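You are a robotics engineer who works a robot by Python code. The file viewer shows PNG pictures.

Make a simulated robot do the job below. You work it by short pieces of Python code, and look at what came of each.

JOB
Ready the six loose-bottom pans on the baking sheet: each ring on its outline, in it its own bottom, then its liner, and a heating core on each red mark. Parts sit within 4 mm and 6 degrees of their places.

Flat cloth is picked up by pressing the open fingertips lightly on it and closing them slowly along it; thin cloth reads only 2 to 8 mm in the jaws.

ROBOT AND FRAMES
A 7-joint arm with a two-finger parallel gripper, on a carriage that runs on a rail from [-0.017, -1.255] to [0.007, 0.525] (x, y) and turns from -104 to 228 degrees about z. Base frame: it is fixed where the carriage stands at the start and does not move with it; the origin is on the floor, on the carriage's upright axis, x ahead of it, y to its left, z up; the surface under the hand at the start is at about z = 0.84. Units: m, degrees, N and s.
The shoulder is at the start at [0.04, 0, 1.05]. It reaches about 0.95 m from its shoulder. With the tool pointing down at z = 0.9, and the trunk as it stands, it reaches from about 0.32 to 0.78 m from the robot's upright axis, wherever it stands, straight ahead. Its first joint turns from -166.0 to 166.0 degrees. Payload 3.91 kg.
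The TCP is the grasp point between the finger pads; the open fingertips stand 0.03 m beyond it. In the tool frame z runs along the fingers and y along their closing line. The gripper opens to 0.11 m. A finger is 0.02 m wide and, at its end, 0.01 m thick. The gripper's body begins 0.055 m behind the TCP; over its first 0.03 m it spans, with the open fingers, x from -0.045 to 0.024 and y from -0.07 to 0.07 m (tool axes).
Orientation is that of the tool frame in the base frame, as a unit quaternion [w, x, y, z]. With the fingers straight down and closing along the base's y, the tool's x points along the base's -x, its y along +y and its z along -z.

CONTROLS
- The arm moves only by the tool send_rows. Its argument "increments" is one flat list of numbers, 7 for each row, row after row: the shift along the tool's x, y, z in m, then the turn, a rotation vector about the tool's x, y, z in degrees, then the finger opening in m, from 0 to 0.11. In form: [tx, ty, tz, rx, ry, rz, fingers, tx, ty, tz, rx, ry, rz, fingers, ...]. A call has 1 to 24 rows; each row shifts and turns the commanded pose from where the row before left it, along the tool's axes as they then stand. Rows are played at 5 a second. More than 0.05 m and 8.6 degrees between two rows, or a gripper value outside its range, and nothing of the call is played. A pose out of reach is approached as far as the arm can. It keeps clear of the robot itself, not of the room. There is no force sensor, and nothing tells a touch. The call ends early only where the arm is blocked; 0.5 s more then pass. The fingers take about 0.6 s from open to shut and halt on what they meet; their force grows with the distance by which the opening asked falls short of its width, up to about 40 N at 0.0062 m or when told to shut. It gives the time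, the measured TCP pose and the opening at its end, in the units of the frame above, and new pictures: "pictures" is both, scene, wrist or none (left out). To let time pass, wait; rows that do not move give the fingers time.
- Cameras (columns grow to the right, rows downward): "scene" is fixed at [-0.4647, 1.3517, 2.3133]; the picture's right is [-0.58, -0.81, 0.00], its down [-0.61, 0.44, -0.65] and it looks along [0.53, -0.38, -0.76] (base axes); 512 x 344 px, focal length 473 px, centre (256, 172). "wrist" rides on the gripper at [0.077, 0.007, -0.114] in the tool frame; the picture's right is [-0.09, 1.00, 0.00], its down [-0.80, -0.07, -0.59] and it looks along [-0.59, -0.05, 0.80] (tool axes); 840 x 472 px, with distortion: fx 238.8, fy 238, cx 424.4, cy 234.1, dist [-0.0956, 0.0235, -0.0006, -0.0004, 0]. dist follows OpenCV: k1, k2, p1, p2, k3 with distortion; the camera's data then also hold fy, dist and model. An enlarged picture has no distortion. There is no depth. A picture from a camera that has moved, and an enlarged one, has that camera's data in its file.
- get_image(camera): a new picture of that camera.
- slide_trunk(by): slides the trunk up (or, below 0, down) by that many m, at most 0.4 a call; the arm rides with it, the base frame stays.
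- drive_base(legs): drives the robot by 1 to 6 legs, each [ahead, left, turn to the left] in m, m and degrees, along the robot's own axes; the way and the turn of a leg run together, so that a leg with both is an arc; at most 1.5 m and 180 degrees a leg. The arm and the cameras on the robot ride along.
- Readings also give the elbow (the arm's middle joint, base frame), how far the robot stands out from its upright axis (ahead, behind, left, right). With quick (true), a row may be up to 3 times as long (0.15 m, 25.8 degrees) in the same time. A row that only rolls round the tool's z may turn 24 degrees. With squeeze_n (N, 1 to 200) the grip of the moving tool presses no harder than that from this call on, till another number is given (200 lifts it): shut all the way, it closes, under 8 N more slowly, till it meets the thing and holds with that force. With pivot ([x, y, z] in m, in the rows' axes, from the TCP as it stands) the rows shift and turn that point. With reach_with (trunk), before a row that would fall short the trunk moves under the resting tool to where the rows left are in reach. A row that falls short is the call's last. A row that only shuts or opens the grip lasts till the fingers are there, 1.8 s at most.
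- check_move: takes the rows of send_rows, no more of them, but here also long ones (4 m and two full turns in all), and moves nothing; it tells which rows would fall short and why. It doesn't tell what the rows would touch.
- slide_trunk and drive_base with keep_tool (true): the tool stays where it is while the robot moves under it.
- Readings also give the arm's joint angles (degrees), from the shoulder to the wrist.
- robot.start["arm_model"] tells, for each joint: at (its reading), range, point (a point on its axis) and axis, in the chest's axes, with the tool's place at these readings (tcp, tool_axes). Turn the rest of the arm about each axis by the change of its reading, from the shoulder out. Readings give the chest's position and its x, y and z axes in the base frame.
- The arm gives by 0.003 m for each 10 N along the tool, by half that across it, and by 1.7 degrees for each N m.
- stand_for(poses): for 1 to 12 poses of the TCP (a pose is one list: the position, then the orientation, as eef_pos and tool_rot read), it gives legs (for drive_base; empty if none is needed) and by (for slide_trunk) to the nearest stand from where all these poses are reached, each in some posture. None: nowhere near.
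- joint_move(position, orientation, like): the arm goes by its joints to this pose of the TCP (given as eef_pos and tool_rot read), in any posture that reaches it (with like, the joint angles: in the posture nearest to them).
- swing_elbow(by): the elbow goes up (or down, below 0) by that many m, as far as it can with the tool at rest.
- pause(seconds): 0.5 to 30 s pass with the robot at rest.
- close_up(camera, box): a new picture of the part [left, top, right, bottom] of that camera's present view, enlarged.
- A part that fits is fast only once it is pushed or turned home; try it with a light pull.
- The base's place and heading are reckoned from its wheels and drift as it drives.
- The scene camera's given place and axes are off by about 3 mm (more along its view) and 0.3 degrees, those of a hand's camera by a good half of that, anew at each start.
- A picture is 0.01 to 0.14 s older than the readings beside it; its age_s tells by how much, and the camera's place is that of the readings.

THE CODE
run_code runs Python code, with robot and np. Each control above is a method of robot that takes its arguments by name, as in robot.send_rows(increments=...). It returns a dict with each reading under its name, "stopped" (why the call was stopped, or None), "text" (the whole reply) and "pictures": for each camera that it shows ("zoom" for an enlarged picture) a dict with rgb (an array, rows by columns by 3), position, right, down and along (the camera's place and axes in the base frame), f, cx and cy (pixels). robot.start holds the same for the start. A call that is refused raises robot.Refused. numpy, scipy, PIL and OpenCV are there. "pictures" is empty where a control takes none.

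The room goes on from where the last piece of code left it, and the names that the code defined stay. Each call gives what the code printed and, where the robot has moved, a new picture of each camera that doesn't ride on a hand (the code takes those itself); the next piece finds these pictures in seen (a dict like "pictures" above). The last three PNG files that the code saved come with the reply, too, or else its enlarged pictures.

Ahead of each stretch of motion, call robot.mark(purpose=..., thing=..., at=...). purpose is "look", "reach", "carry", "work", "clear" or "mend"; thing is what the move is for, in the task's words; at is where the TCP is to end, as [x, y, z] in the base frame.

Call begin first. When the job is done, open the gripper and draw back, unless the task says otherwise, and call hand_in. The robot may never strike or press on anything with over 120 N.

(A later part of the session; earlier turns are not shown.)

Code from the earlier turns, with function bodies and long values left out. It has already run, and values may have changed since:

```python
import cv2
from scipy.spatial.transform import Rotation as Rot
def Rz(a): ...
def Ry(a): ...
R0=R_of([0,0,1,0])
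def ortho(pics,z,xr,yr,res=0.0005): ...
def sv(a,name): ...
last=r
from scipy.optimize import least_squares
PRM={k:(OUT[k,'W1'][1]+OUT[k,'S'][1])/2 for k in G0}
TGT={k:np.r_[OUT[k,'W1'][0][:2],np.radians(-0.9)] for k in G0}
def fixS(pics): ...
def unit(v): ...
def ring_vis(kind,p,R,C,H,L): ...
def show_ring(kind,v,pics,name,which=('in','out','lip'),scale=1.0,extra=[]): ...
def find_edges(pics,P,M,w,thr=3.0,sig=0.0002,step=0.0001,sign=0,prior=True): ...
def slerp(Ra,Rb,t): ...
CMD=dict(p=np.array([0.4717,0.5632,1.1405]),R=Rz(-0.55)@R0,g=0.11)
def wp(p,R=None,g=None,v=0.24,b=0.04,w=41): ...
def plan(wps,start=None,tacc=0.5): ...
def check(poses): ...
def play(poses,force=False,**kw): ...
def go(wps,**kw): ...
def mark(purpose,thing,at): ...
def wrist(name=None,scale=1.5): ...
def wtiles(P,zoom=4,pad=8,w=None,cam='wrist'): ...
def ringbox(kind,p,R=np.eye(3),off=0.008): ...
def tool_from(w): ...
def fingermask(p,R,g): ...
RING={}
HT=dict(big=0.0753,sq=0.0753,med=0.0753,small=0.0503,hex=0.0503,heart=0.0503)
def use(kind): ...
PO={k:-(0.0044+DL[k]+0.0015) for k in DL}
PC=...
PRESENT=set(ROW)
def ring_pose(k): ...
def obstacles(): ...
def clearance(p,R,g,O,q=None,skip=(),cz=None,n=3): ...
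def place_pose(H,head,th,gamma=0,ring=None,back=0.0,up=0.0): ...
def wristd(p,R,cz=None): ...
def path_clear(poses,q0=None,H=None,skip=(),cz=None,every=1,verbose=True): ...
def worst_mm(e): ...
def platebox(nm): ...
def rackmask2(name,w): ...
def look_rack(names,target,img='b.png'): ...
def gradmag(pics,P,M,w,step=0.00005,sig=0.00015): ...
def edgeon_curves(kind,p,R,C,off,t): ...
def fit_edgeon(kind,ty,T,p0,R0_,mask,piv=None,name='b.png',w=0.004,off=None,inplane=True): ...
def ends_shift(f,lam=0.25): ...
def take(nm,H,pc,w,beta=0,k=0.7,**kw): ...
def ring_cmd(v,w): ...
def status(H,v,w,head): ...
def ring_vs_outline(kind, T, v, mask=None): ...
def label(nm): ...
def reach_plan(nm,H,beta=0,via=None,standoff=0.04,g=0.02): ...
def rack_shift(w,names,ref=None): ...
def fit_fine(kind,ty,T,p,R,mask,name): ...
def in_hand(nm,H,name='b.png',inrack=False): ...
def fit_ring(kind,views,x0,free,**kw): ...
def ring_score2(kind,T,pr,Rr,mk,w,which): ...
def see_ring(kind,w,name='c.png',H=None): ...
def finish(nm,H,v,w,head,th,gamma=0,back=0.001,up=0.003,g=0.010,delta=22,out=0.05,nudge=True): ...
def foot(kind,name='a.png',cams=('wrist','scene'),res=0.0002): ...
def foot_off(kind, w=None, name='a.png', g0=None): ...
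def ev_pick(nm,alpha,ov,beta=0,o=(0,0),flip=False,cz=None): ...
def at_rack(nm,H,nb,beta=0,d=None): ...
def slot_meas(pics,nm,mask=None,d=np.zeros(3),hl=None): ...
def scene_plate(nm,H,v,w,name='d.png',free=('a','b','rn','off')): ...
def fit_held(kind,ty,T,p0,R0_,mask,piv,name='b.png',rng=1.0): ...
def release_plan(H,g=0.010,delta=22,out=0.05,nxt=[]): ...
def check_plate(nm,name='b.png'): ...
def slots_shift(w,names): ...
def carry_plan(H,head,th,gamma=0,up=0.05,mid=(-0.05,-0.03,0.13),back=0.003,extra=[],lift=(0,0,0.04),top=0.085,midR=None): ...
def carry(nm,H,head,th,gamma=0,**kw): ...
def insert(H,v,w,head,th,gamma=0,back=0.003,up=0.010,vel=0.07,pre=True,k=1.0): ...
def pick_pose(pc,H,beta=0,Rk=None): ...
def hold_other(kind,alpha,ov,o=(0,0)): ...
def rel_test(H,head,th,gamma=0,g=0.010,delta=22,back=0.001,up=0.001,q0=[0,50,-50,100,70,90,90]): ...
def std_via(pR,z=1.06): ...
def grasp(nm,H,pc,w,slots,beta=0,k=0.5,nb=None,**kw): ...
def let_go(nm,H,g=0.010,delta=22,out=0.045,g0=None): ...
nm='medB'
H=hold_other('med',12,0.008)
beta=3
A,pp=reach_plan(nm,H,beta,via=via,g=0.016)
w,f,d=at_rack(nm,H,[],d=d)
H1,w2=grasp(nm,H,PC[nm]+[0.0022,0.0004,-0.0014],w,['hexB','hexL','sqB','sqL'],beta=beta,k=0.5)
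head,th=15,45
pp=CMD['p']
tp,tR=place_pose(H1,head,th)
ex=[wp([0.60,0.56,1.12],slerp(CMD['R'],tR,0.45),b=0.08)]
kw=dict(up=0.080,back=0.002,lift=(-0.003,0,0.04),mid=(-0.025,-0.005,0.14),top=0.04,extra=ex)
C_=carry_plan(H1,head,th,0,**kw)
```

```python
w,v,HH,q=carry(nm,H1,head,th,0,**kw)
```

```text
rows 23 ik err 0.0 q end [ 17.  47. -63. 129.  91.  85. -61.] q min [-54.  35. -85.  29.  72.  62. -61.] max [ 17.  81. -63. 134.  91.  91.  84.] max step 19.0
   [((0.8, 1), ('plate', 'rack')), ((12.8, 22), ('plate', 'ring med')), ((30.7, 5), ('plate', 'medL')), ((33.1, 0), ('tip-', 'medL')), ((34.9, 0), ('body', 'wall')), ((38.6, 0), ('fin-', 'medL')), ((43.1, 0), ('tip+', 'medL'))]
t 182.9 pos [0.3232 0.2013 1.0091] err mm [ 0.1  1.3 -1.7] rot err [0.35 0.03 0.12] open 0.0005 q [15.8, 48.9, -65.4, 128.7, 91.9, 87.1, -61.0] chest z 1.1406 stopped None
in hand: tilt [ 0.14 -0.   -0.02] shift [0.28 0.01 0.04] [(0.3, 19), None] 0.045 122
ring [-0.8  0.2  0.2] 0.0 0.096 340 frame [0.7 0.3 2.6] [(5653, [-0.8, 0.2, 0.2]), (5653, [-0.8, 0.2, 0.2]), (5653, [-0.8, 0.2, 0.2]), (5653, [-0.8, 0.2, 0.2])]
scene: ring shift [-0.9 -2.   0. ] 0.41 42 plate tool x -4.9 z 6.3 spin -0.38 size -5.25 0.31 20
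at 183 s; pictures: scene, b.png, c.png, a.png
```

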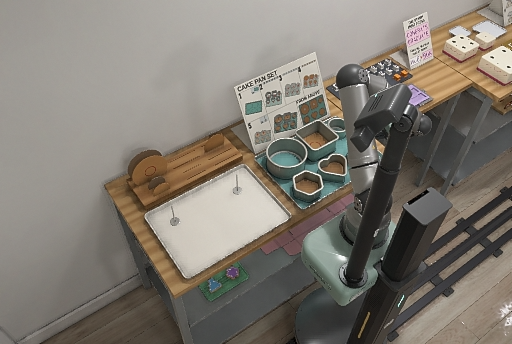

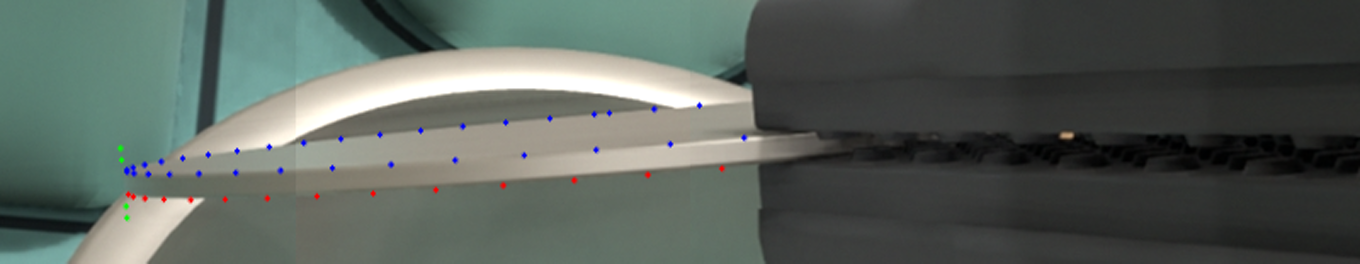

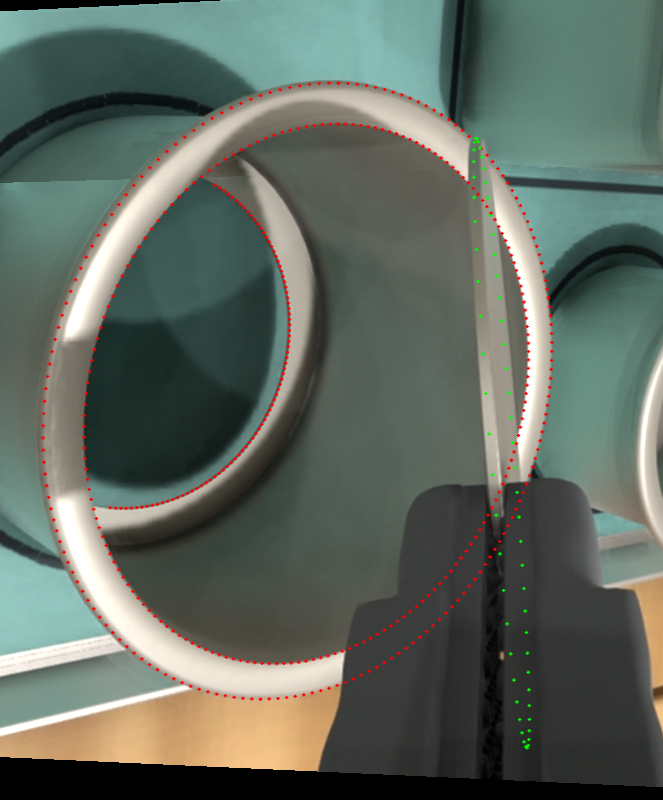

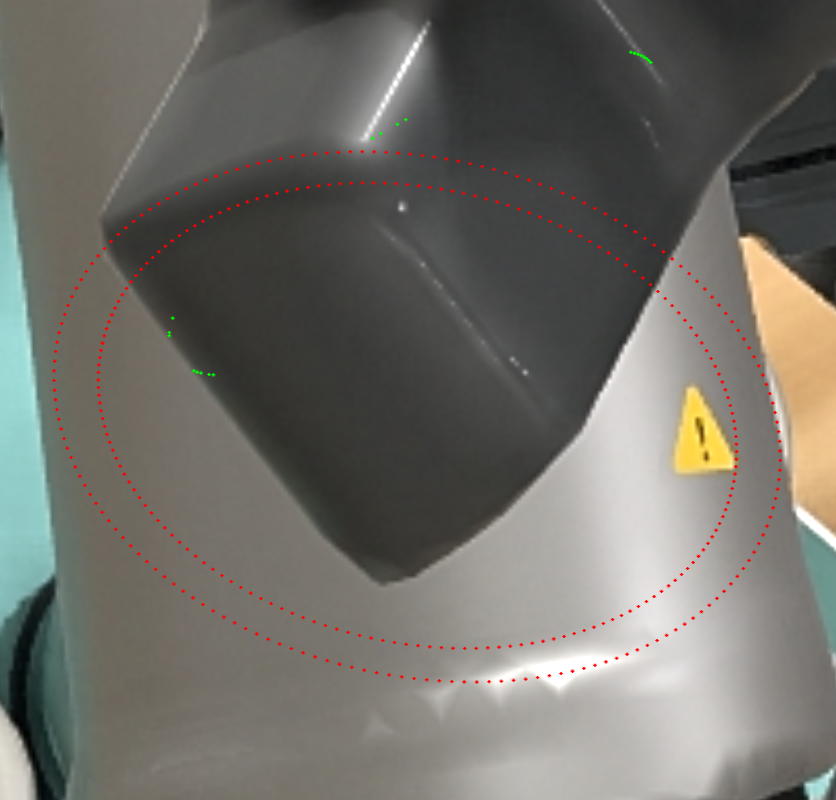

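```python
w,v=insert(HH,v,w,head,th,0,back=0.002,up=0.008,vel=0.08,k=0.8)
```

```text
move [ -0.3   0.1 -70.8]
t 184.5 pos [0.3214 0.2006 0.939 ] err mm [-1.4  0.5 -1. ] rot err [-0.25 -0.13  0.05] open 0.0005 q [21.0, 57.4, -57.3, 128.5, 100.0, 87.5, -68.8] chest z 1.1404 stopped None
ring [-0.7  0.3 -0.2] 0.0 0.059 255 frame [ 2.  -0.2  2.1] [(4390, [-0.7, 0.3, -0.2]), (4390, [-0.7, 0.3, -0.2]), (4390, [-0.7, 0.3, -0.2]), (4390, [-0.7, 0.3, -0.2])]
ring in command frame [1.3 0.2 1.9]
low edge: height 9.0, on lip by -2.2 | wall gap 0.4 | lateral 0.6 | finger-rim 6.0 | tilt 44.9
at 184 s; pictures: scene, c.png
```

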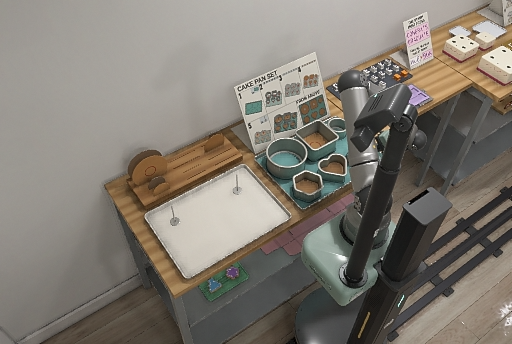

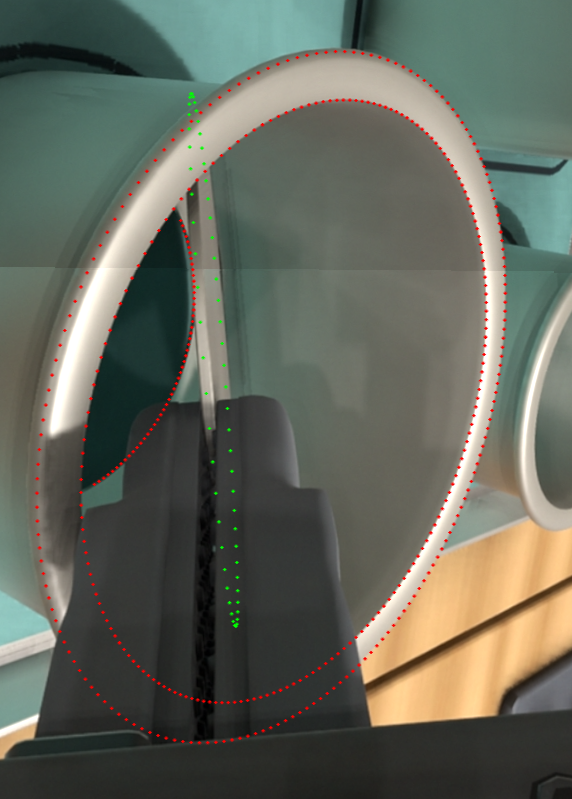

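```python
w,v=insert(HH,v,w,head,th,0,back=-0.0002,up=0.0008,vel=0.03,pre=False,k=1.0)
```

```text
move [ 3.6  0.2 -6.5]
t 185.1 pos [0.3262 0.2016 0.9314] err mm [-0.2  1.2 -2.1] rot err [-0.25 -0.13  0.05] open 0.0005 q [21.2, 58.2, -56.1, 128.1, 101.1, 87.1, -69.0] chest z 1.1404 stopped None
ring [-0.5  2.4 -1.2] 0.0 0.04 235 frame [ 2.5 -2.5  4.1] [(3384, [1.6, 1.8, -2.2]), (4135, [-0.5, 2.4, -1.2]), (4135, [-0.5, 2.4, -1.2]), (4135, [-0.5, 2.4, -1.2])]
ring in command frame [ 2.  -0.1  2.9]
low edge: height 1.3, on lip by 0.6 | wall gap -0.2 | lateral 0.4 | finger-rim 0.8 | tilt 45.0
at 185 s; pictures: scene, c.png
```

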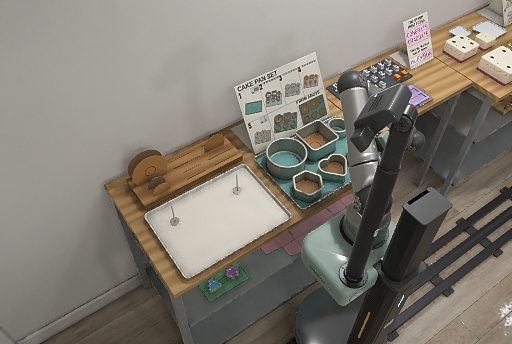

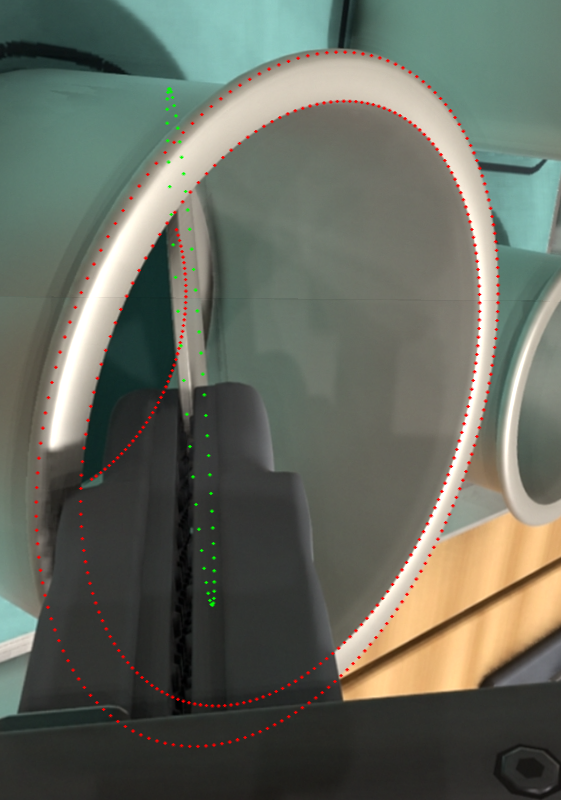

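```python
r=let_go('medB',HH,0.009,25,g0=0.004)
```

```text
rows 7 ik err 0.0 q end [  2.  55. -73. 126.  83.  72. -48.] q min [  2.  55. -73. 126.  83.  70. -67.] max [ 20.  58. -57. 128. 100.  86. -48.] max step 6.0
   [((2.3, 0), ('fin-', 'ring med')), ((5.1, 0), ('tip-', 'ring med')), ((18.8, 0), ('tip+', 'ring med')), ((19.3, 0), ('fin+', 'ring med')), ((45.7, 2), ('tip-', 'table')), ((53.7, 0), ('body', 'ring med')), ((53.8, 3), ('tip+', 'table'))]
t 187.2 pos [0.3191 0.1983 0.9754] err mm [-1.2 -0.5 -3.9] rot err [ 0.16 -0.36  0.05] open 0.009 q [2.8, 54.9, -72.8, 126.1, 83.5, 72.3, -48.1] chest z 1.1378 stopped None
ring [ 1.5 -0.6 -0.1] 0.0 0.056 262 frame [0.7 1.2 4. ] [(4211, [1.5, -0.6, -0.1]), (4212, [1.5, -0.6, -0.1]), (4212, [1.5, -0.6, -0.1]), (4211, [1.5, -0.6, -0.1])]
vs outline (array([1.1, 0.3]), 28) turn 0.0
scene ring vs TGT [0.9 0.1] 0.18 101
at 187 s; pictures: scene, b.png
```

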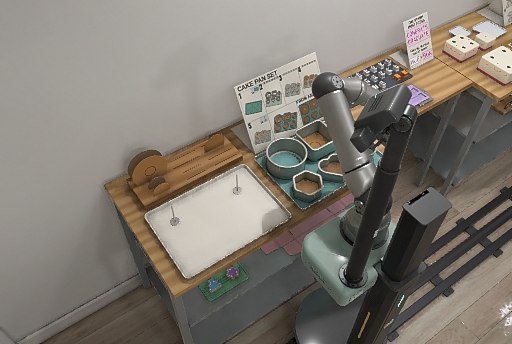

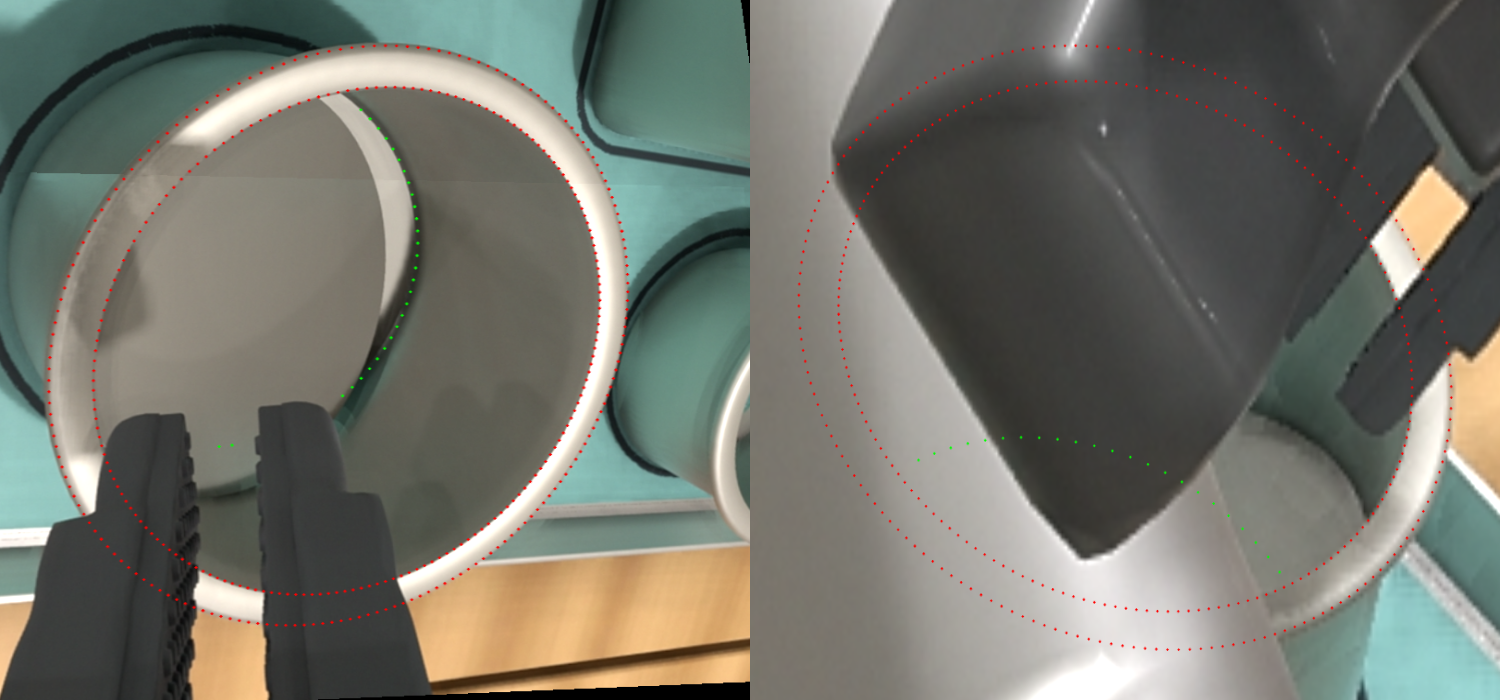

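```python
use('med'); w=wrist(); v=see_ring('med',w,None); rp,rR=v['p'],v['R']
T=wtiles(ringbox('med',rp,rR,0.005),6,w=w); C=np.array(w['position']); fm=fingermask(*tool_from(w),last['opening'])
Rm=PRM['med'][0]+PO['med']; Wr=PRM['med'][0]-0.0052
def disc(x,top=0.001):
    hd,t,s,z=x; h=np.array([np.cos(np.radians(hd)),np.sin(np.radians(hd)),0]); Rp=Rot.from_rotvec(np.cross([0,0,1],h)*np.radians(t)).as_matrix()
    a=np.linspace(0,2*np.pi,180,endpoint=False); N=np.c_[np.cos(a),np.sin(a),0*a]@Rp.T
    return rp+h*s+[0,0,z]+N*Rm+Rp[:,2]*top,N
ims=[]
for t in (20,23):
    s=-(Wr-Rm*np.cos(np.radians(t))-0.001*np.sin(np.radians(t)))*0.9; x=[15,t,s,Rm*np.sin(np.radians(t))+0.001]
    P,N=disc(x); ok=ring_vis('med',rp,rR,C,HT['med'],P)
    ims.append(cv2.resize(show_ring('med',v,T,None,('in','out','lip'),extra=[(P[ok],(0,255,0))])[0],(900,840)))
sv(np.hstack(ims),'a.png')
```

```text
ring [ 1.5 -0.6 -0.1] 0.0 0.059 262 frame [0.7 1.2 4. ] [(4194, [1.5, -0.6, -0.1]), (4194, [1.5, -0.6, -0.1]), (4194, [1.5, -0.6, -0.1]), (4195, [1.5, -0.6, -0.1])]
at 187 s; pictures: a.png
```

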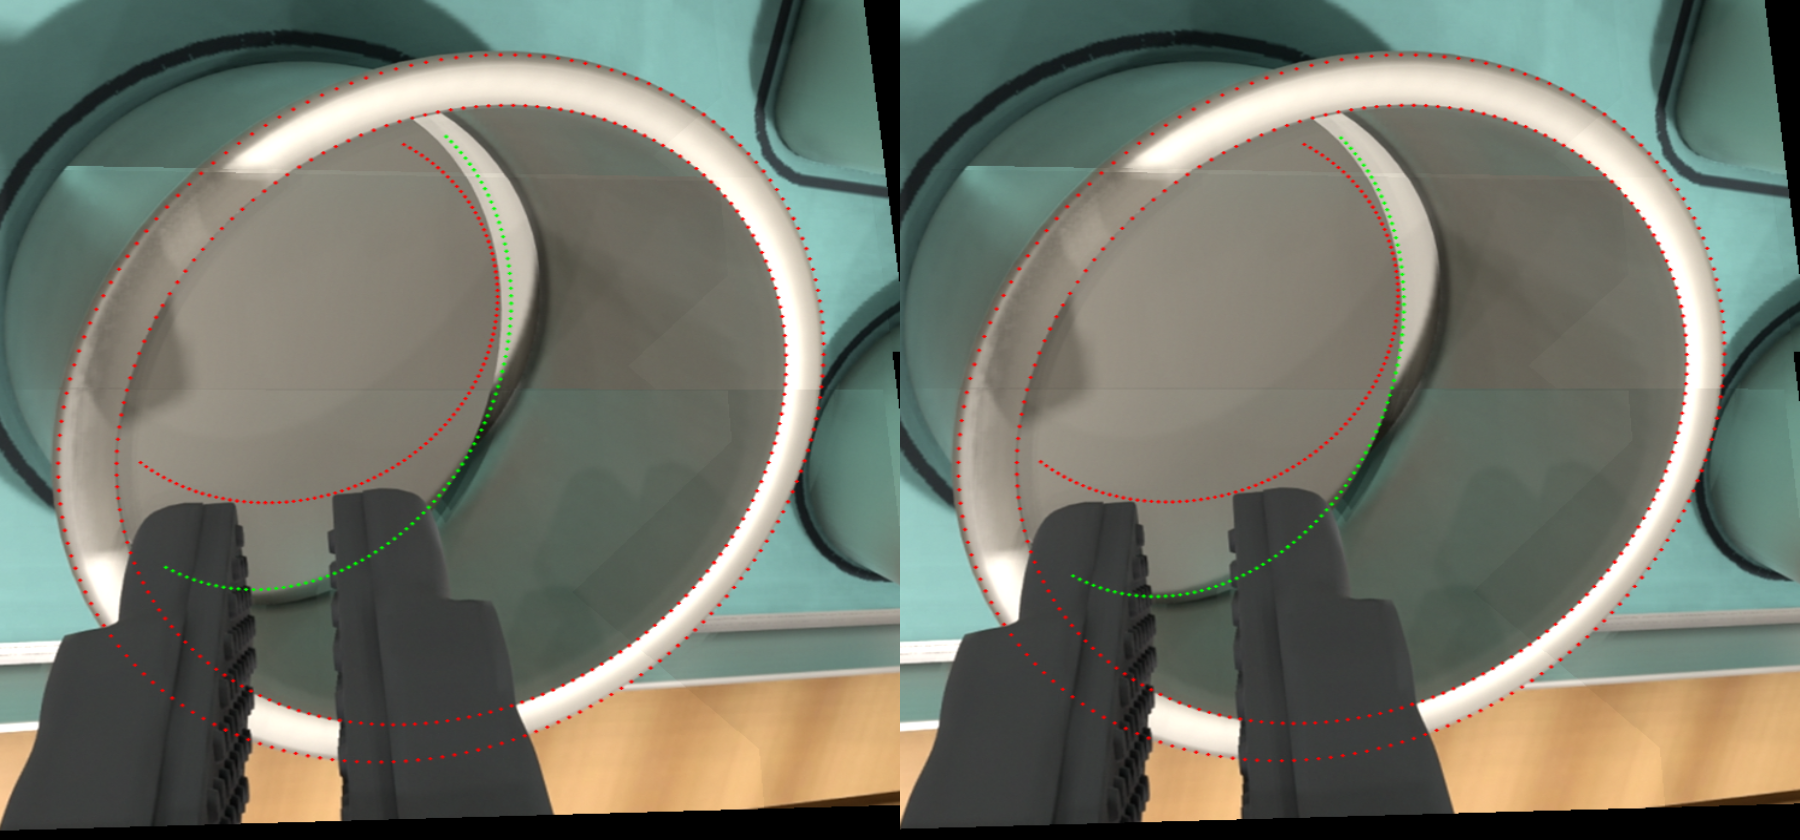

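```python
x=np.array([15,24,-0.0048,Rm*np.sin(np.radians(24))+0.001])
def vis(P): return ring_vis('med',rp,rR,C,HT['med'],P)&fm(P,C)
def model(y):
    hd,t,z=y; c=np.cos(np.radians(t)); a=Rm; b=Rm*c; s=-(np.sqrt((a*a-b*b)*(Wr**2-a*a))/a-0.001*np.sin(np.radians(t)))
    return np.array([hd,t,s,z+Rm*np.sin(np.radians(t))+0.001*c])
y=np.array([15,24,0.0])
for ww in (0.003,0.002,0.001,0.0008):
    P,N=disc(model(y)); t_,ok,g_=find_edges(T,P,N,ww,sig=0.0003,thr=5,prior=True); ok&=vis(P); Qe=P+N*t_[:,None]
    u=unit(Qe-C)
    def res(y):
        x=model(y); P,N=disc(x); c=P.mean(0); n=np.cross(N[0],N[45]); tt=((c-C)@n)/(u@n); return (np.linalg.norm(C+u*tt[:,None]-c,axis=1)-Rm)[ok]*1000
    s=least_squares(res,y,loss='cauchy',f_scale=0.2,x_scale=[5,1,0.001]); y=s.x; print(y.round(4),np.median(np.abs(s.fun)).round(3),ok.sum())
P,N=disc(model(y)); ok2=vis(P)
im=show_ring('med',v,T,None,('in','out'),extra=[(P[ok2][::2],(0,255,0))])[0]
TS=fixS(wtiles(ringbox('med',rp,rR),6,cam='scene',pad=3)); CS=np.array(TS[0]['position'])
im2=show_ring('med',v,TS,None,('in','out'),extra=[(P[ring_vis('med',rp,rR,CS,HT['med'],P)][::2],(0,255,0))])[0]
sv(np.hstack([cv2.resize(im,(900,840)),cv2.resize(im2,(900,840))]),'a.png')
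```

```text
[1.79247e+01 2.45040e+01 2.00000e-04] 0.052 57
[1.78789e+01 2.44824e+01 1.00000e-04] 0.052 57
[1.78816e+01 2.44806e+01 1.00000e-04] 0.052 57
[1.78816e+01 2.44806e+01 1.00000e-04] 0.052 57
at 187 s; pictures: a.png
```

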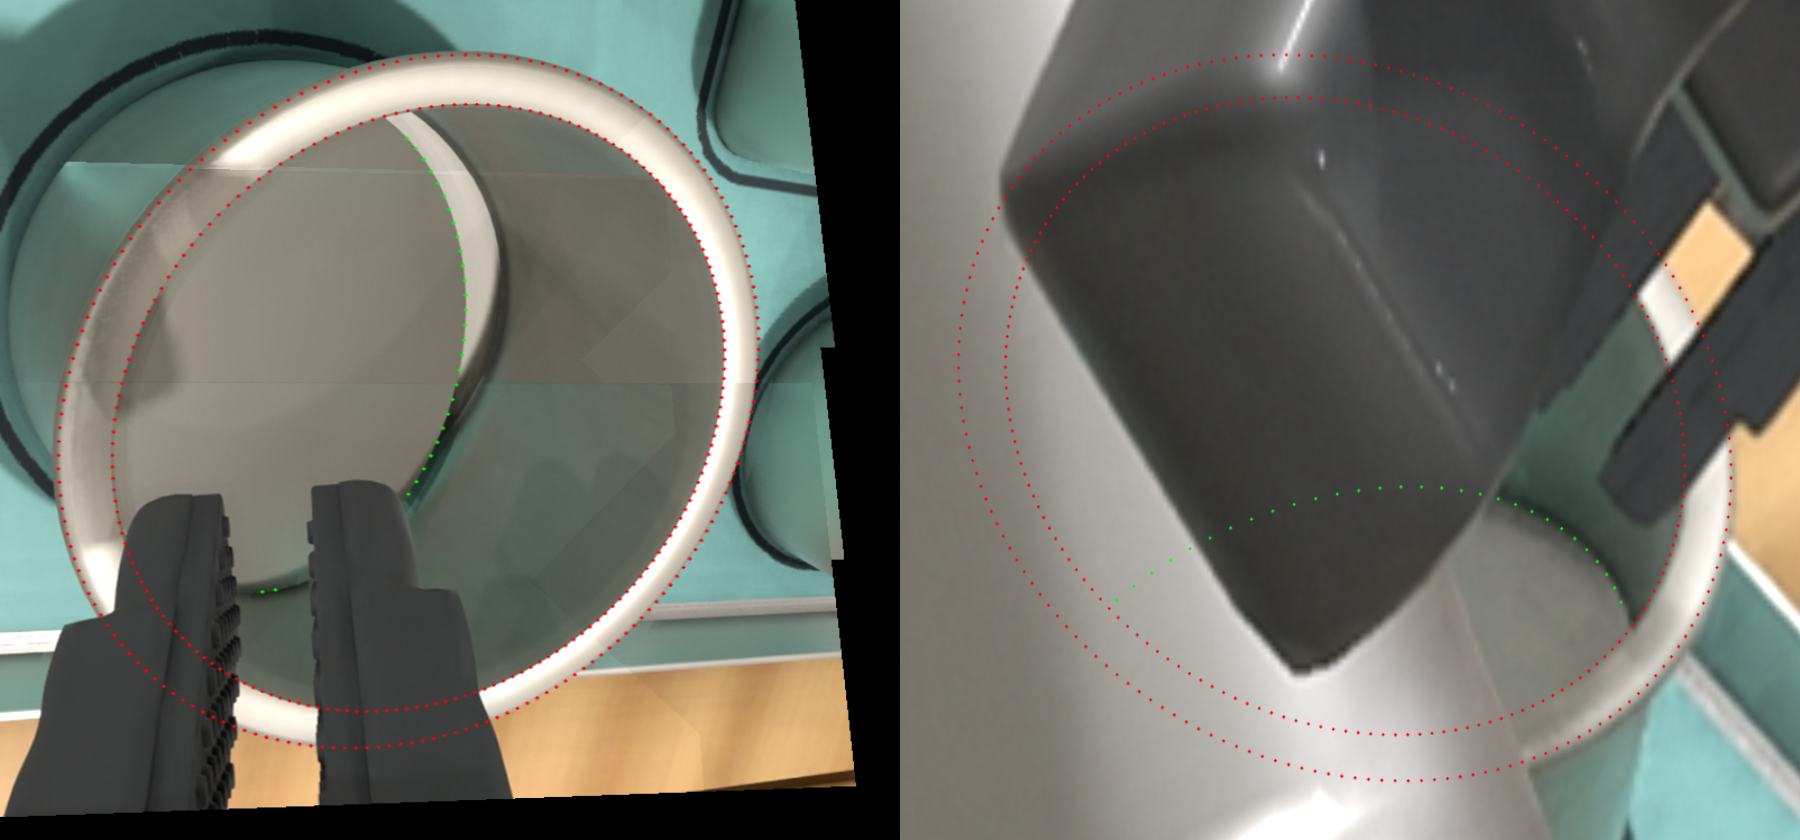

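```python
import time
def jam_sim(cfg,steps=7000,dt=1e-4,vel=0.04,Fmax=15,hl=0.0016,Rl=0.0409,W=0.0508,Rd=0.0493):
    # cfg rows: press azimuth from the low point, radius, mu, mu_finger
    cfg=np.array(cfg,float); B=len(cfg); n=180; a=np.linspace(0,2*np.pi,n,endpoint=False); cs=np.c_[np.cos(a),np.sin(a)]
    L=np.vstack([np.c_[cs*Rd,np.full(n,s)] for s in(-0.001,0.001)]); LP=np.c_[cs*Rl,np.full(n,hl)]
    t=np.radians(24.7); R=np.tile(Ry(24.7),(B,1,1)); c=np.tile([-0.0046,0,Rd*np.sin(t)+0.001*np.cos(t)],(B,1)); V=np.zeros((B,3)); Om=np.zeros((B,3)); m=0.04; I=m*Rd**2/3
    az=np.radians(cfg[:,0]); fp=np.c_[cfg[:,1]*np.cos(az),cfg[:,1]*np.sin(az),np.zeros(B)]; fp[:,2]=c[:,2]-(fp[:,0]-c[:,0])*np.tan(t)+0.004
    S=np.zeros((B,3*n+1,3)); k=np.r_[np.full(3*n,2e4),4e3][None,:]; mu=np.c_[np.tile(cfg[:,2:3],(1,3*n)),cfg[:,3]]; peak=np.zeros(B); out=[]
    for it in range(steps):
        P=np.einsum('bij,nj->bni',R,L)+c[:,None]; r=np.hypot(P[...,0],P[...,1]); er=np.stack([P[...,0]/r,P[...,1]/r,0*r],-1)
        d=np.stack([r-W,-P[...,2],np.minimum(r-Rl,hl-P[...,2])],-1); j=d.argmax(-1); pen=d.max(-1); side=(j==0)|((j==2)&(r-Rl<hl-P[...,2])); Nn=np.where(side[...,None],-er,[0,0,1.])
        Q=np.concatenate([np.tile(LP,(B,1,1)),fp[:,None]],1); Ql=np.einsum('bji,bnj->bni',R,Q-c[:,None]); rq=np.hypot(Ql[...,0],Ql[...,1])+1e-9; d1=Rd-rq; d2=0.001-np.abs(Ql[...,2]); d2[:,-1]=0.001-Ql[:,-1,2]; sd=d1<d2; sd[:,-1]=False
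        nl=np.where(sd[...,None],-np.stack([Ql[...,0]/rq,Ql[...,1]/rq,0*rq],-1),np.array([0,0,-1.])*np.sign(Ql[...,2:3])); nl[:,-1]=[0,0,-1]; p2=np.minimum(d1,d2); p2[:,-1]=d2[:,-1]
        P=np.concatenate([P,Q],1); pen=np.concatenate([pen,p2],1); Nn=np.concatenate([Nn,np.einsum('bij,bnj->bni',R,nl)],1)
        act=pen>0; S[~act]=0; bi,ni=np.nonzero(act); rr=P[bi,ni]-c[bi]; nn=Nn[bi,ni]; kk=k[0,ni]; fn=kk*pen[bi,ni]
        Ff=4e3*np.maximum(pen[:,-1],0); peak=np.maximum(peak,Ff); vf=np.where((Ff<Fmax)&(fp[:,2]>0.003),-vel,0)
        vp=V[bi]+np.cross(Om[bi],rr); vp[:,2]-=np.where(ni==3*n,vf[bi],0)
        s=S[bi,ni]+vp*dt; s-=nn*(s*nn).sum(1)[:,None]; ln=np.linalg.norm(s,axis=1)*kk; s*=np.minimum(1,mu[bi,ni]*fn/np.maximum(ln,1e-12))[:,None]; S[bi,ni]=s
        F=nn*fn[:,None]-s*kk[:,None]; Ft=np.zeros((B,3)); Tq=np.zeros((B,3)); np.add.at(Ft,bi,F); np.add.at(Tq,bi,np.cross(rr,F)); Ft[:,2]-=m*9.81
        V=(V+Ft/m*dt)*0.992; Om=(Om+Tq/I*dt)*0.992; c=c+V*dt; R=Rot.from_rotvec(Om*dt).as_matrix()@R; fp[:,2]+=vf*dt
    tl=np.degrees(np.arccos(R[:,2,2])); hd=np.degrees(np.arctan2(R[:,1,2],R[:,0,2]))
    low=(np.einsum('bij,nj->bni',R,L)+c[:,None])[...,2].min(1)
    for i in range(B): print(cfg[i],'tilt %.1f head %.0f low %.1f peak %.1f N tip z %.1f'%(tl[i],hd[i],low[i]*1000,peak[i],fp[i,2]*1000))
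t0=time.time()
jam_sim([[az,r,mu_,0.8] for mu_ in(0.25,0.5) for az,r in((180,0.046),(150,0.046),(120,0.046),(90,0.046),(60,0.046),(90,0.040))],steps=7000,vel=0.05)
print(time.time()-t0)
```

```text
[1.8e+02 4.6e-02 2.5e-01 8.0e-01] tilt 0.0 head -9 low 1.6 peak 13.7 N tip z 9.6
[1.5e+02 4.6e-02 2.5e-01 8.0e-01] tilt 0.0 head 90 low 1.6 peak 10.8 N tip z 6.7
[1.2e+02 4.6e-02 2.5e-01 8.0e-01] tilt 22.4 head 98 low 1.5 peak 5.6 N tip z 3.0
[9.0e+01 4.6e-02 2.5e-01 8.0e-01] tilt 24.5 head 56 low 0.0 peak 2.3 N tip z 3.0
[6.0e+01 4.6e-02 2.5e-01 8.0e-01] tilt 24.5 head 32 low 0.0 peak 2.7 N tip z 3.0
[9.0e+01 4.0e-02 2.5e-01 8.0e-01] tilt 24.5 head 74 low -0.0 peak 4.8 N tip z 3.0
[1.8e+02 4.6e-02 5.0e-01 8.0e-01] tilt 24.0 head 0 low -0.0 peak 15.0 N tip z 36.3
[1.5e+02 4.6e-02 5.0e-01 8.0e-01] tilt 23.8 head 1 low 0.0 peak 15.0 N tip z 33.2
[1.2e+02 4.6e-02 5.0e-01 8.0e-01] tilt 23.6 head 3 low 0.2 peak 15.0 N tip z 24.8
[9.0e+01 4.6e-02 5.0e-01 8.0e-01] tilt 12.0 head 86 low 1.6 peak 2.7 N tip z 3.0
[6.0e+01 4.6e-02 5.0e-01 8.0e-01] tilt 20.5 head 41 low 1.6 peak 1.9 N tip z 3.0
[9.e+01 4.e-02 5.e-01 8.e-01] tilt 11.8 head 86 low 1.5 peak 7.1 N tip z 3.0
38.17595601081848
at 187 s; pictures: none, as the robot has not moved
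```

```python
def jam_sim2(cfg,steps=9000,dt=1e-4,vel=0.07,Fmax=18,hl=0.0016,Rl=0.0409,W=0.0508,Rd=0.0493,tback=6000,th=0.009):
    # cfg rows: press azimuth from the low point, pad radius, mu, mu_finger, lowest tip height
    cfg=np.array(cfg,float); B=len(cfg); n=120; a=np.linspace(0,2*np.pi,n,endpoint=False); cs=np.c_[np.cos(a),np.sin(a)]
    L=np.vstack([np.c_[cs*Rd,np.full(n,s)] for s in(-0.001,0.001)]); LP=np.c_[cs*Rl,np.full(n,hl)]
    t=np.radians(24.7); R=np.tile(Ry(24.7),(B,1,1)); c=np.tile([-0.0046,0,Rd*np.sin(t)+0.001*np.cos(t)],(B,1)); V=np.zeros((B,3)); Om=np.zeros((B,3)); m=0.04; I=m*Rd**2/3
    az=np.radians(cfg[:,0]); e1=np.c_[np.cos(az),np.sin(az),0*az]; e2=np.c_[-np.sin(az),np.cos(az),0*az]
    fp=np.stack([e1*(cfg[:,1:2]-u)+e2*s for u in(0,th) for s in(-0.009,0.009)],1); fp[:,:,2]=(c[:,2:3]-(fp[:,:,0]-c[:,0:1])*np.tan(t)).max(1)[:,None]+0.003; nf=4
    S=np.zeros((B,3*n+nf,3)); k=np.r_[np.full(3*n,3e4),np.full(nf,4e3)]; mu=np.c_[np.tile(cfg[:,2:3],(1,3*n)),np.tile(cfg[:,3:4],(1,nf))]; peak=np.zeros(B); LPB=np.tile(LP,(B,1,1)); mid=None
    for it in range(steps):
        P=L@R.transpose(0,2,1)+c[:,None]; r=np.hypot(P[...,0],P[...,1]); z=P[...,2]
        da=r-W; db=-z; dc=np.minimum(r-Rl,hl-z); pen=np.maximum(np.maximum(da,db),dc); b1,n1=np.nonzero(pen>0)
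        pp=pen[b1,n1]; side=(da[b1,n1]==pp)|((r[b1,n1]-Rl)==pp); P1=P[b1,n1]; N1=np.where(side[:,None],-P1*[1,1,0]/r[b1,n1][:,None],[0,0,1.])
        Q=np.concatenate([LPB,fp],1); Ql=(Q-c[:,None])@R; rq=np.hypot(Ql[...,0],Ql[...,1])+1e-9; d1=Rd-rq; d2=0.001-np.abs(Ql[...,2]); d2[:,n:]=0.001-Ql[:,n:,2]; p2=np.minimum(d1,d2); p2[:,n:]=np.where(d1[:,n:]>0,d2[:,n:],-1)
        b2,n2=np.nonzero(p2>0); q=Ql[b2,n2]; sd=(d1[b2,n2]<d2[b2,n2])&(n2<n); nl=np.where(sd[:,None],-q*[1,1,0]/rq[b2,n2][:,None],np.array([0,0,-1.])*np.where(n2<n,np.sign(q[:,2]),1)[:,None])
        bi=np.r_[b1,b2]; ni=np.r_[n1,n2+2*n]; nn=np.vstack([N1,np.einsum('bij,bj->bi',R[b2],nl)]); rr=np.vstack([P1,Q[b2,n2]])-c[bi]; kk=k[ni]; fn=kk*np.r_[pp,p2[b2,n2]]
        Ff=4e3*np.maximum(p2[:,n:],0).sum(1); peak=np.maximum(peak,Ff); vf=np.where((Ff<Fmax)&(fp[:,0,2]>cfg[:,4]),-vel,0) if it<tback else np.full(B,vel)
        vp=V[bi]+np.cross(Om[bi],rr); vp[:,2]-=np.where(ni>=3*n,vf[bi],0)
        s=S[bi,ni]+vp*dt; s-=nn*(s*nn).sum(1)[:,None]; ln=np.linalg.norm(s,axis=1)*kk; s*=np.minimum(1,mu[bi,ni]*fn/np.maximum(ln,1e-12))[:,None]; S[:]=0; S[bi,ni]=s
        F=nn*fn[:,None]-s*kk[:,None]; Ft=np.zeros((B,3)); Tq=np.zeros((B,3)); np.add.at(Ft,bi,F); np.add.at(Tq,bi,np.cross(rr,F)); Ft[:,2]-=m*9.81
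        V=(V+Ft/m*dt)*0.994; Om=(Om+Tq/I*dt)*0.994; c=c+V*dt; R=Rot.from_rotvec(Om*dt).as_matrix()@R; fp[:,:,2]+=vf[:,None]*dt
        if it==tback-1: mid=(np.degrees(np.arccos(R[:,2,2])),fp[:,0,2].copy())
    tl=np.degrees(np.arccos(R[:,2,2])); hd=np.degrees(np.arctan2(R[:,1,2],R[:,0,2])); low=(L@R.transpose(0,2,1)+c[:,None])[...,2].min(1)
    for i in range(B): print('az %d r %.0f mu %.2f'%(cfg[i,0],cfg[i,1]*1000,cfg[i,2]),'pressed: tilt %.1f tip %.1f peak %.1f N | end: tilt %.1f head %.0f low %.1f'%(mid[0][i],mid[1][i]*1000,peak[i],tl[i],hd[i],low[i]*1000))
t0=time.time()
jam_sim2([[az,0.047,mu_,0.8,0.005] for mu_ in(0.2,0.3,0.4,0.6) for az in(180,135,115,100,85,70)])
print(time.time()-t0)
```

```text
az 180 r 47 mu 0.20 pressed: tilt 23.5 tip 37.7 peak 18.0 N | end: tilt 24.3 head -0 low 0.1
az 135 r 47 mu 0.20 pressed: tilt 0.0 tip 5.0 peak 16.8 N | end: tilt 0.0 head -74 low 1.6
az 115 r 47 mu 0.20 pressed: tilt 0.0 tip 5.0 peak 4.3 N | end: tilt 0.0 head -146 low 1.6
az 100 r 47 mu 0.20 pressed: tilt 22.9 tip 5.0 peak 4.5 N | end: tilt 22.9 head 90 low 1.1
az 85 r 47 mu 0.20 pressed: tilt 24.1 tip 5.0 peak 5.8 N | end: tilt 24.0 head 62 low 0.3
az 70 r 47 mu 0.20 pressed: tilt 24.5 tip 5.0 peak 5.5 N | end: tilt 24.4 head 48 low 0.0
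az 180 r 47 mu 0.30 pressed: tilt 23.6 tip 37.8 peak 18.0 N | end: tilt 23.7 head -0 low 0.0
az 135 r 47 mu 0.30 pressed: tilt 23.2 tip 32.3 peak 18.0 N | end: tilt 23.3 head 4 low 0.4
az 115 r 47 mu 0.30 pressed: tilt 24.1 tip 5.0 peak 15.4 N | end: tilt 24.1 head 98 low 0.2
az 100 r 47 mu 0.30 pressed: tilt 16.9 tip 5.0 peak 11.9 N | end: tilt 0.0 head 99 low 1.6
az 85 r 47 mu 0.30 pressed: tilt 22.6 tip 5.0 peak 7.4 N | end: tilt 22.6 head 80 low 1.4
az 70 r 47 mu 0.30 pressed: tilt 24.4 tip 5.0 peak 3.2 N | end: tilt 24.2 head 49 low 0.2
az 180 r 47 mu 0.40 pressed: tilt 23.2 tip 37.6 peak 18.0 N | end: tilt 23.3 head 0 low 0.4
az 135 r 47 mu 0.40 pressed: tilt 23.2 tip 32.3 peak 18.2 N | end: tilt 23.3 head 3 low 0.3
az 115 r 47 mu 0.40 pressed: tilt 23.1 tip 27.2 peak 18.1 N | end: tilt 23.2 head 5 low 0.5
az 100 r 47 mu 0.40 pressed: tilt 17.2 tip 5.0 peak 17.7 N | end: tilt 0.0 head 140 low 1.6
az 85 r 47 mu 0.40 pressed: tilt 16.8 tip 5.0 peak 7.6 N | end: tilt 0.0 head 58 low 1.6
az 70 r 47 mu 0.40 pressed: tilt 18.6 tip 5.0 peak 6.4 N | end: tilt 0.0 head -113 low 1.6
az 180 r 47 mu 0.60 pressed: tilt 23.8 tip 38.1 peak 18.1 N | end: tilt 23.8 head 0 low 0.1
az 135 r 47 mu 0.60 pressed: tilt 23.6 tip 33.0 peak 18.1 N | end: tilt 23.7 head 2 low 0.2
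az 115 r 47 mu 0.60 pressed: tilt 23.8 tip 28.2 peak 18.1 N | end: tilt 23.8 head 3 low 0.1
az 100 r 47 mu 0.60 pressed: tilt 24.0 tip 23.4 peak 18.1 N | end: tilt 24.0 head 4 low -0.0
az 85 r 47 mu 0.60 pressed: tilt 13.4 tip 5.0 peak 11.4 N | end: tilt 0.0 head 175 low 1.6
az 70 r 47 mu 0.60 pressed: tilt 18.9 tip 5.0 peak 6.5 N | end: tilt 0.1 head -98 low 1.6
19.120351314544678
at 187 s; pictures: none, as the robot has not moved
```

```python
RING['med'][:2]=TGT['med'][:2]+[0.0011,0.0003]
rp,rR=ring_pose('med'); az=17.9+88; e=np.array([np.cos(np.radians(az)),np.sin(np.radians(az)),0])
pR_=Rz(az-90+180)@R0; base=rp+e*0.0552+[0.0007,0,0.0015]
def tipz(z): return base+[0,0,z+0.03]
print(pR_.round(2))
A=plan([wp(CMD['p']+[0,0.004,0.012],slerp(CMD['R'],pR_,0.1),g=0.016,b=0.01),wp(tipz(0.092),pR_,g=0.016,b=0.004),wp(tipz(0.085),v=0.06)])
path_clear(A); print(check(A))
for z in (0.03,0.005): print(wristd(tipz(z),pR_),[(float(a),b,c) for a,b,c in clearance(tipz(z),pR_,0.016,{k:o for k,o in obstacles().items() if k!='table'},n=7)])
```

```text
[[ 0.96  0.27  0.  ]
 [ 0.27 -0.96  0.  ]
 [ 0.    0.   -1.  ]]
rows 14 ik err 0.0 q end [-19.  68. -82. 125.  76.  71.  61.] q min [-19.  54. -82. 125.  75.  67. -46.] max [  1.  68. -74. 129.  83.  72.  61.] max step 10.0
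   [((11.2, 13), ('tip+', 'ring med')), ((11.7, 13), ('tip-', 'ring med')), ((39.2, 13), ('tip-', 'ring heart')), ((40.5, 13), ('fin+', 'ring med')), ((40.6, 13), ('fin-', 'ring med')), ((51.5, 13), ('tip+', 'ring heart')), ((89.4, 0), ('tip-', 'table'))]
every row is in reach
0.40730896640258907 [(2.7, 'fin+', 'ring med'), (2.7, 'tip+', 'ring med'), (4.4, 'fin-', 'ring med'), (12.2, 'tip-', 'ring med'), (15.1, 'tip-', 'ring heart'), (16.7, 'fin-', 'ring heart'), (35.8, 'tip+', 'ring heart')]
0.4097750530619762 [(2.7, 'fin+', 'ring med'), (4.4, 'fin-', 'ring med'), (9.2, 'tip+', 'ring med'), (11.7, 'fin-', 'ring heart'), (15.1, 'tip-', 'ring med'), (15.2, 'body', 'ring med'), (15.2, 'motor', 'ring med')]
at 187 s; pictures: scene
```

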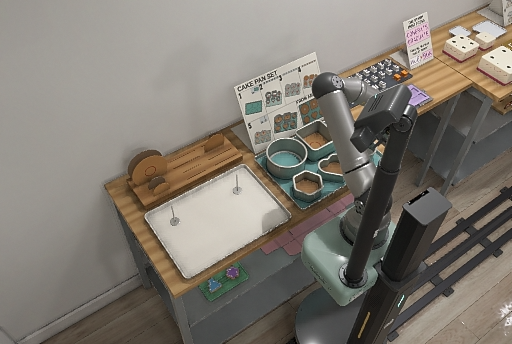

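```python
mark('mend',label('medB'),tipz(0.005))
play(A)
w=wrist(); v=see_ring('med',w,'c.png'); p,R=tool_from(w)
def rim_stat(v,w):
    p,R=tool_from(w); t=p+R[:,2]*0.03-v['p']; print('tip r %.1f az %.1f z %.1f'%(np.hypot(*t[:2])*1000,np.degrees(np.arctan2(t[1],t[0])),t[2]*1000),'tool z',R[:,2].round(4)); return t
t=rim_stat(v,w)
```

```text
t 190.4 pos [0.3529 0.2635 0.9589] err mm [-0.5  1.7 -1.1] rot err [ 0.18 -0.44  0.2 ] open 0.016 q [-18.6, 68.1, -81.3, 125.7, 76.8, 70.9, 60.2] chest z 1.1381 stopped None
ring [-0.6  1.8  0.9] 0.0 0.066 261 frame [ 1.6 -1.7  0.7] [(2810, [-1.7, 1.6, -0.1]), (2774, [-1.8, 0.5, -0.8]), (3683, [-0.6, 1.8, 0.9]), (3714, [-0.6, 1.8, 0.9])]
tip r 55.3 az 106.0 z 84.9 tool z [ 0.006   0.0026 -1.    ]
at 190 s; pictures: scene, c.png
```

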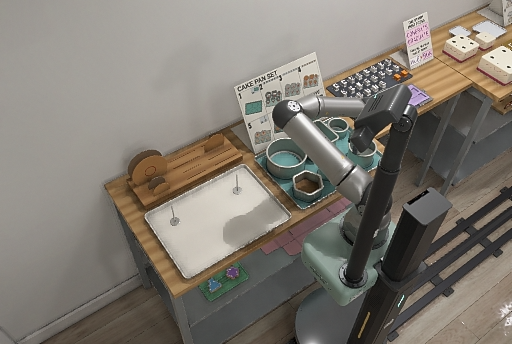

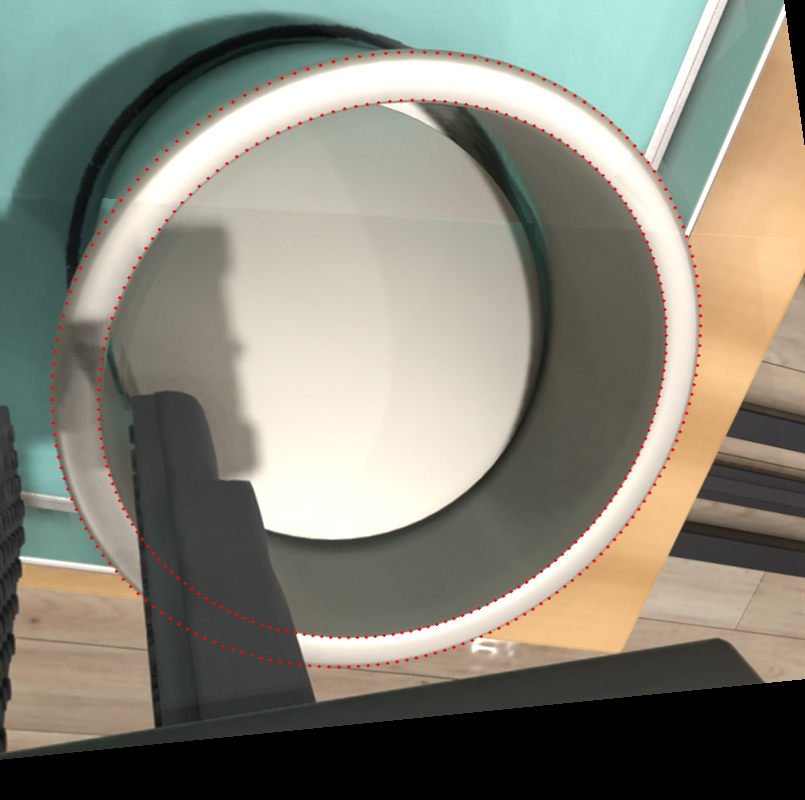

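```python
go([wp(tipz(0.032),v=0.08,b=0.004),wp(tipz(0.019),v=0.03)])
def med_state(w,name='a.png',y0=(30,24,0.0)):
    global rp,rR,T,C,fm,v
    use('med'); v=see_ring('med',w,None); rp,rR=v['p'],v['R']; rim_stat(v,w)
    T=wtiles(ringbox('med',rp,rR,0.005),5,w=w); C=np.array(w['position']); fm=fingermask(*tool_from(w),last['opening']); best=None
    for hd in (18,30,45,60,80,100):
      for tl in (24,20,14,6):
        y=np.array([hd,tl,0.0])
        for ww in (0.003,0.0015):
            P,N=disc(model(y)); P=P[::2];N=N[::2]; t_,ok,g_=find_edges(T,P,N,ww,sig=0.0003,thr=5,prior=True); ok&=vis(P); u=unit(P+N*t_[:,None]-C)
            if ok.sum()<8: break
            def res(y):
                P,N=disc(model(y)); c=P.mean(0); n=np.cross(N[0],N[45]); tt=((c-C)@n)/(u@n); return np.r_[(np.linalg.norm(C+u*tt[:,None]-c,axis=1)-Rm)[ok]*1000,(y[2]-0.0007)*500]
            s=least_squares(res,y,loss='cauchy',f_scale=0.2,x_scale=[5,1,0.001],max_nfev=30); y=s.x
        else:
            sc=(np.abs(s.fun[:-1])<0.25)@np.abs(g_[ok])
            if best is None or sc>best[0]: best=(sc,y,np.median(np.abs(s.fun)),ok.sum())
    print(best); P,N=disc(model(best[1])); show_ring('med',v,T,name,('in','out'),extra=[(P[vis(P)][::2],(0,255,0))]); return best[1]
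w=wrist(); y=med_state(w)
```

```text
t 192.3 pos [0.3521 0.2607 0.8923] err mm [-1.3 -1.1 -1.7] rot err [ 0.18 -0.44  0.2 ] open 0.016 q [-15.5, 73.3, -72.6, 125.5, 86.1, 66.6, 56.7] chest z 1.1413 stopped None
ring [0.1 1.1 0.8] 0.0 0.073 179 frame [ 1.6 -0.3  1. ] [(2907, [0.1, 1.0, 0.7]), (2376, [0.1, 0.1, -0.1]), (3002, [0.1, 1.1, 0.8]), (2035, [-1.0, 1.0, 1.0])]
tip r 54.8 az 107.0 z 18.7 tool z [ 0.0067  0.0023 -1.    ]
(np.float32(929.4658), array([1.10907191e+02, 2.81847773e+00, 2.50803189e-04]), np.float64(0.14772679804166827), np.int64(35))
at 192 s; pictures: scene, a.png
```

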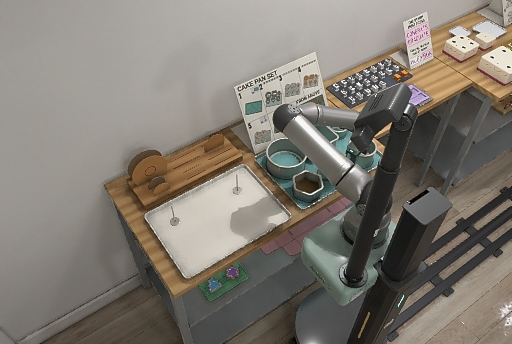

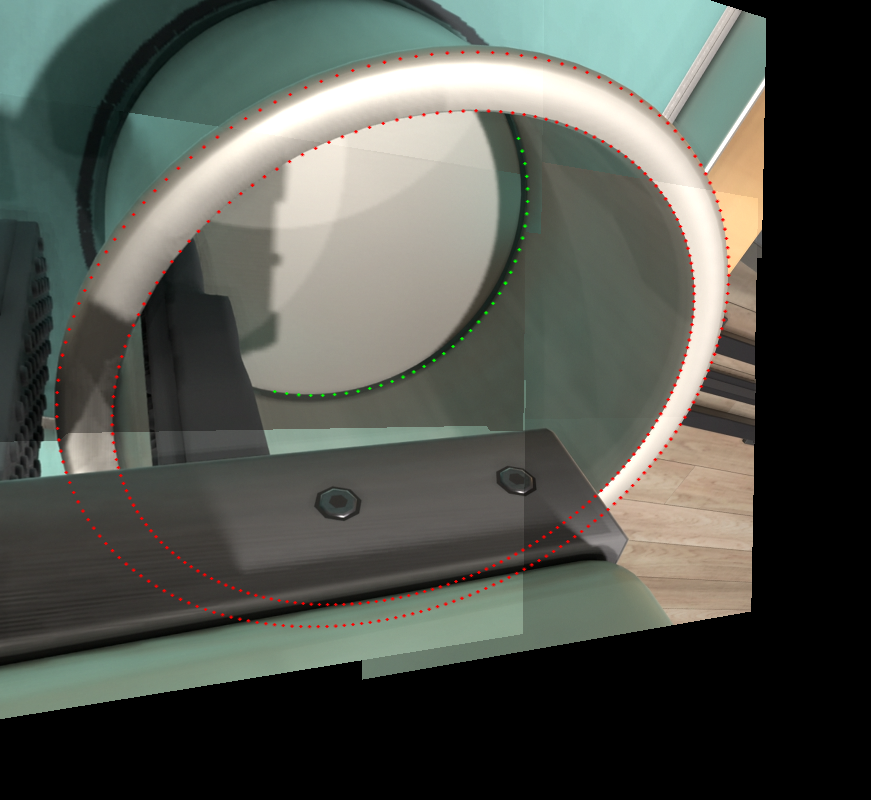

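```python
xr=(rp[0]-0.06,rp[0]+0.06); yr=(rp[1]-0.06,rp[1]+0.06)
im=ortho(T,rp[2]+0.0035,xr,yr,0.00015)
im=np.ascontiguousarray(im).astype(np.uint8)
for r_,col in((Rm,(0,255,0)),(Wr,(255,0,0))):
    for a in np.arange(0,360,4): cv2.circle(im,(int(400+r_/0.00015*np.cos(np.radians(a))),int(400+r_/0.00015*np.sin(np.radians(a)))),1,col,-1)
sv(im,'a.png')
```

```text
at 192 s; pictures: a.png
```

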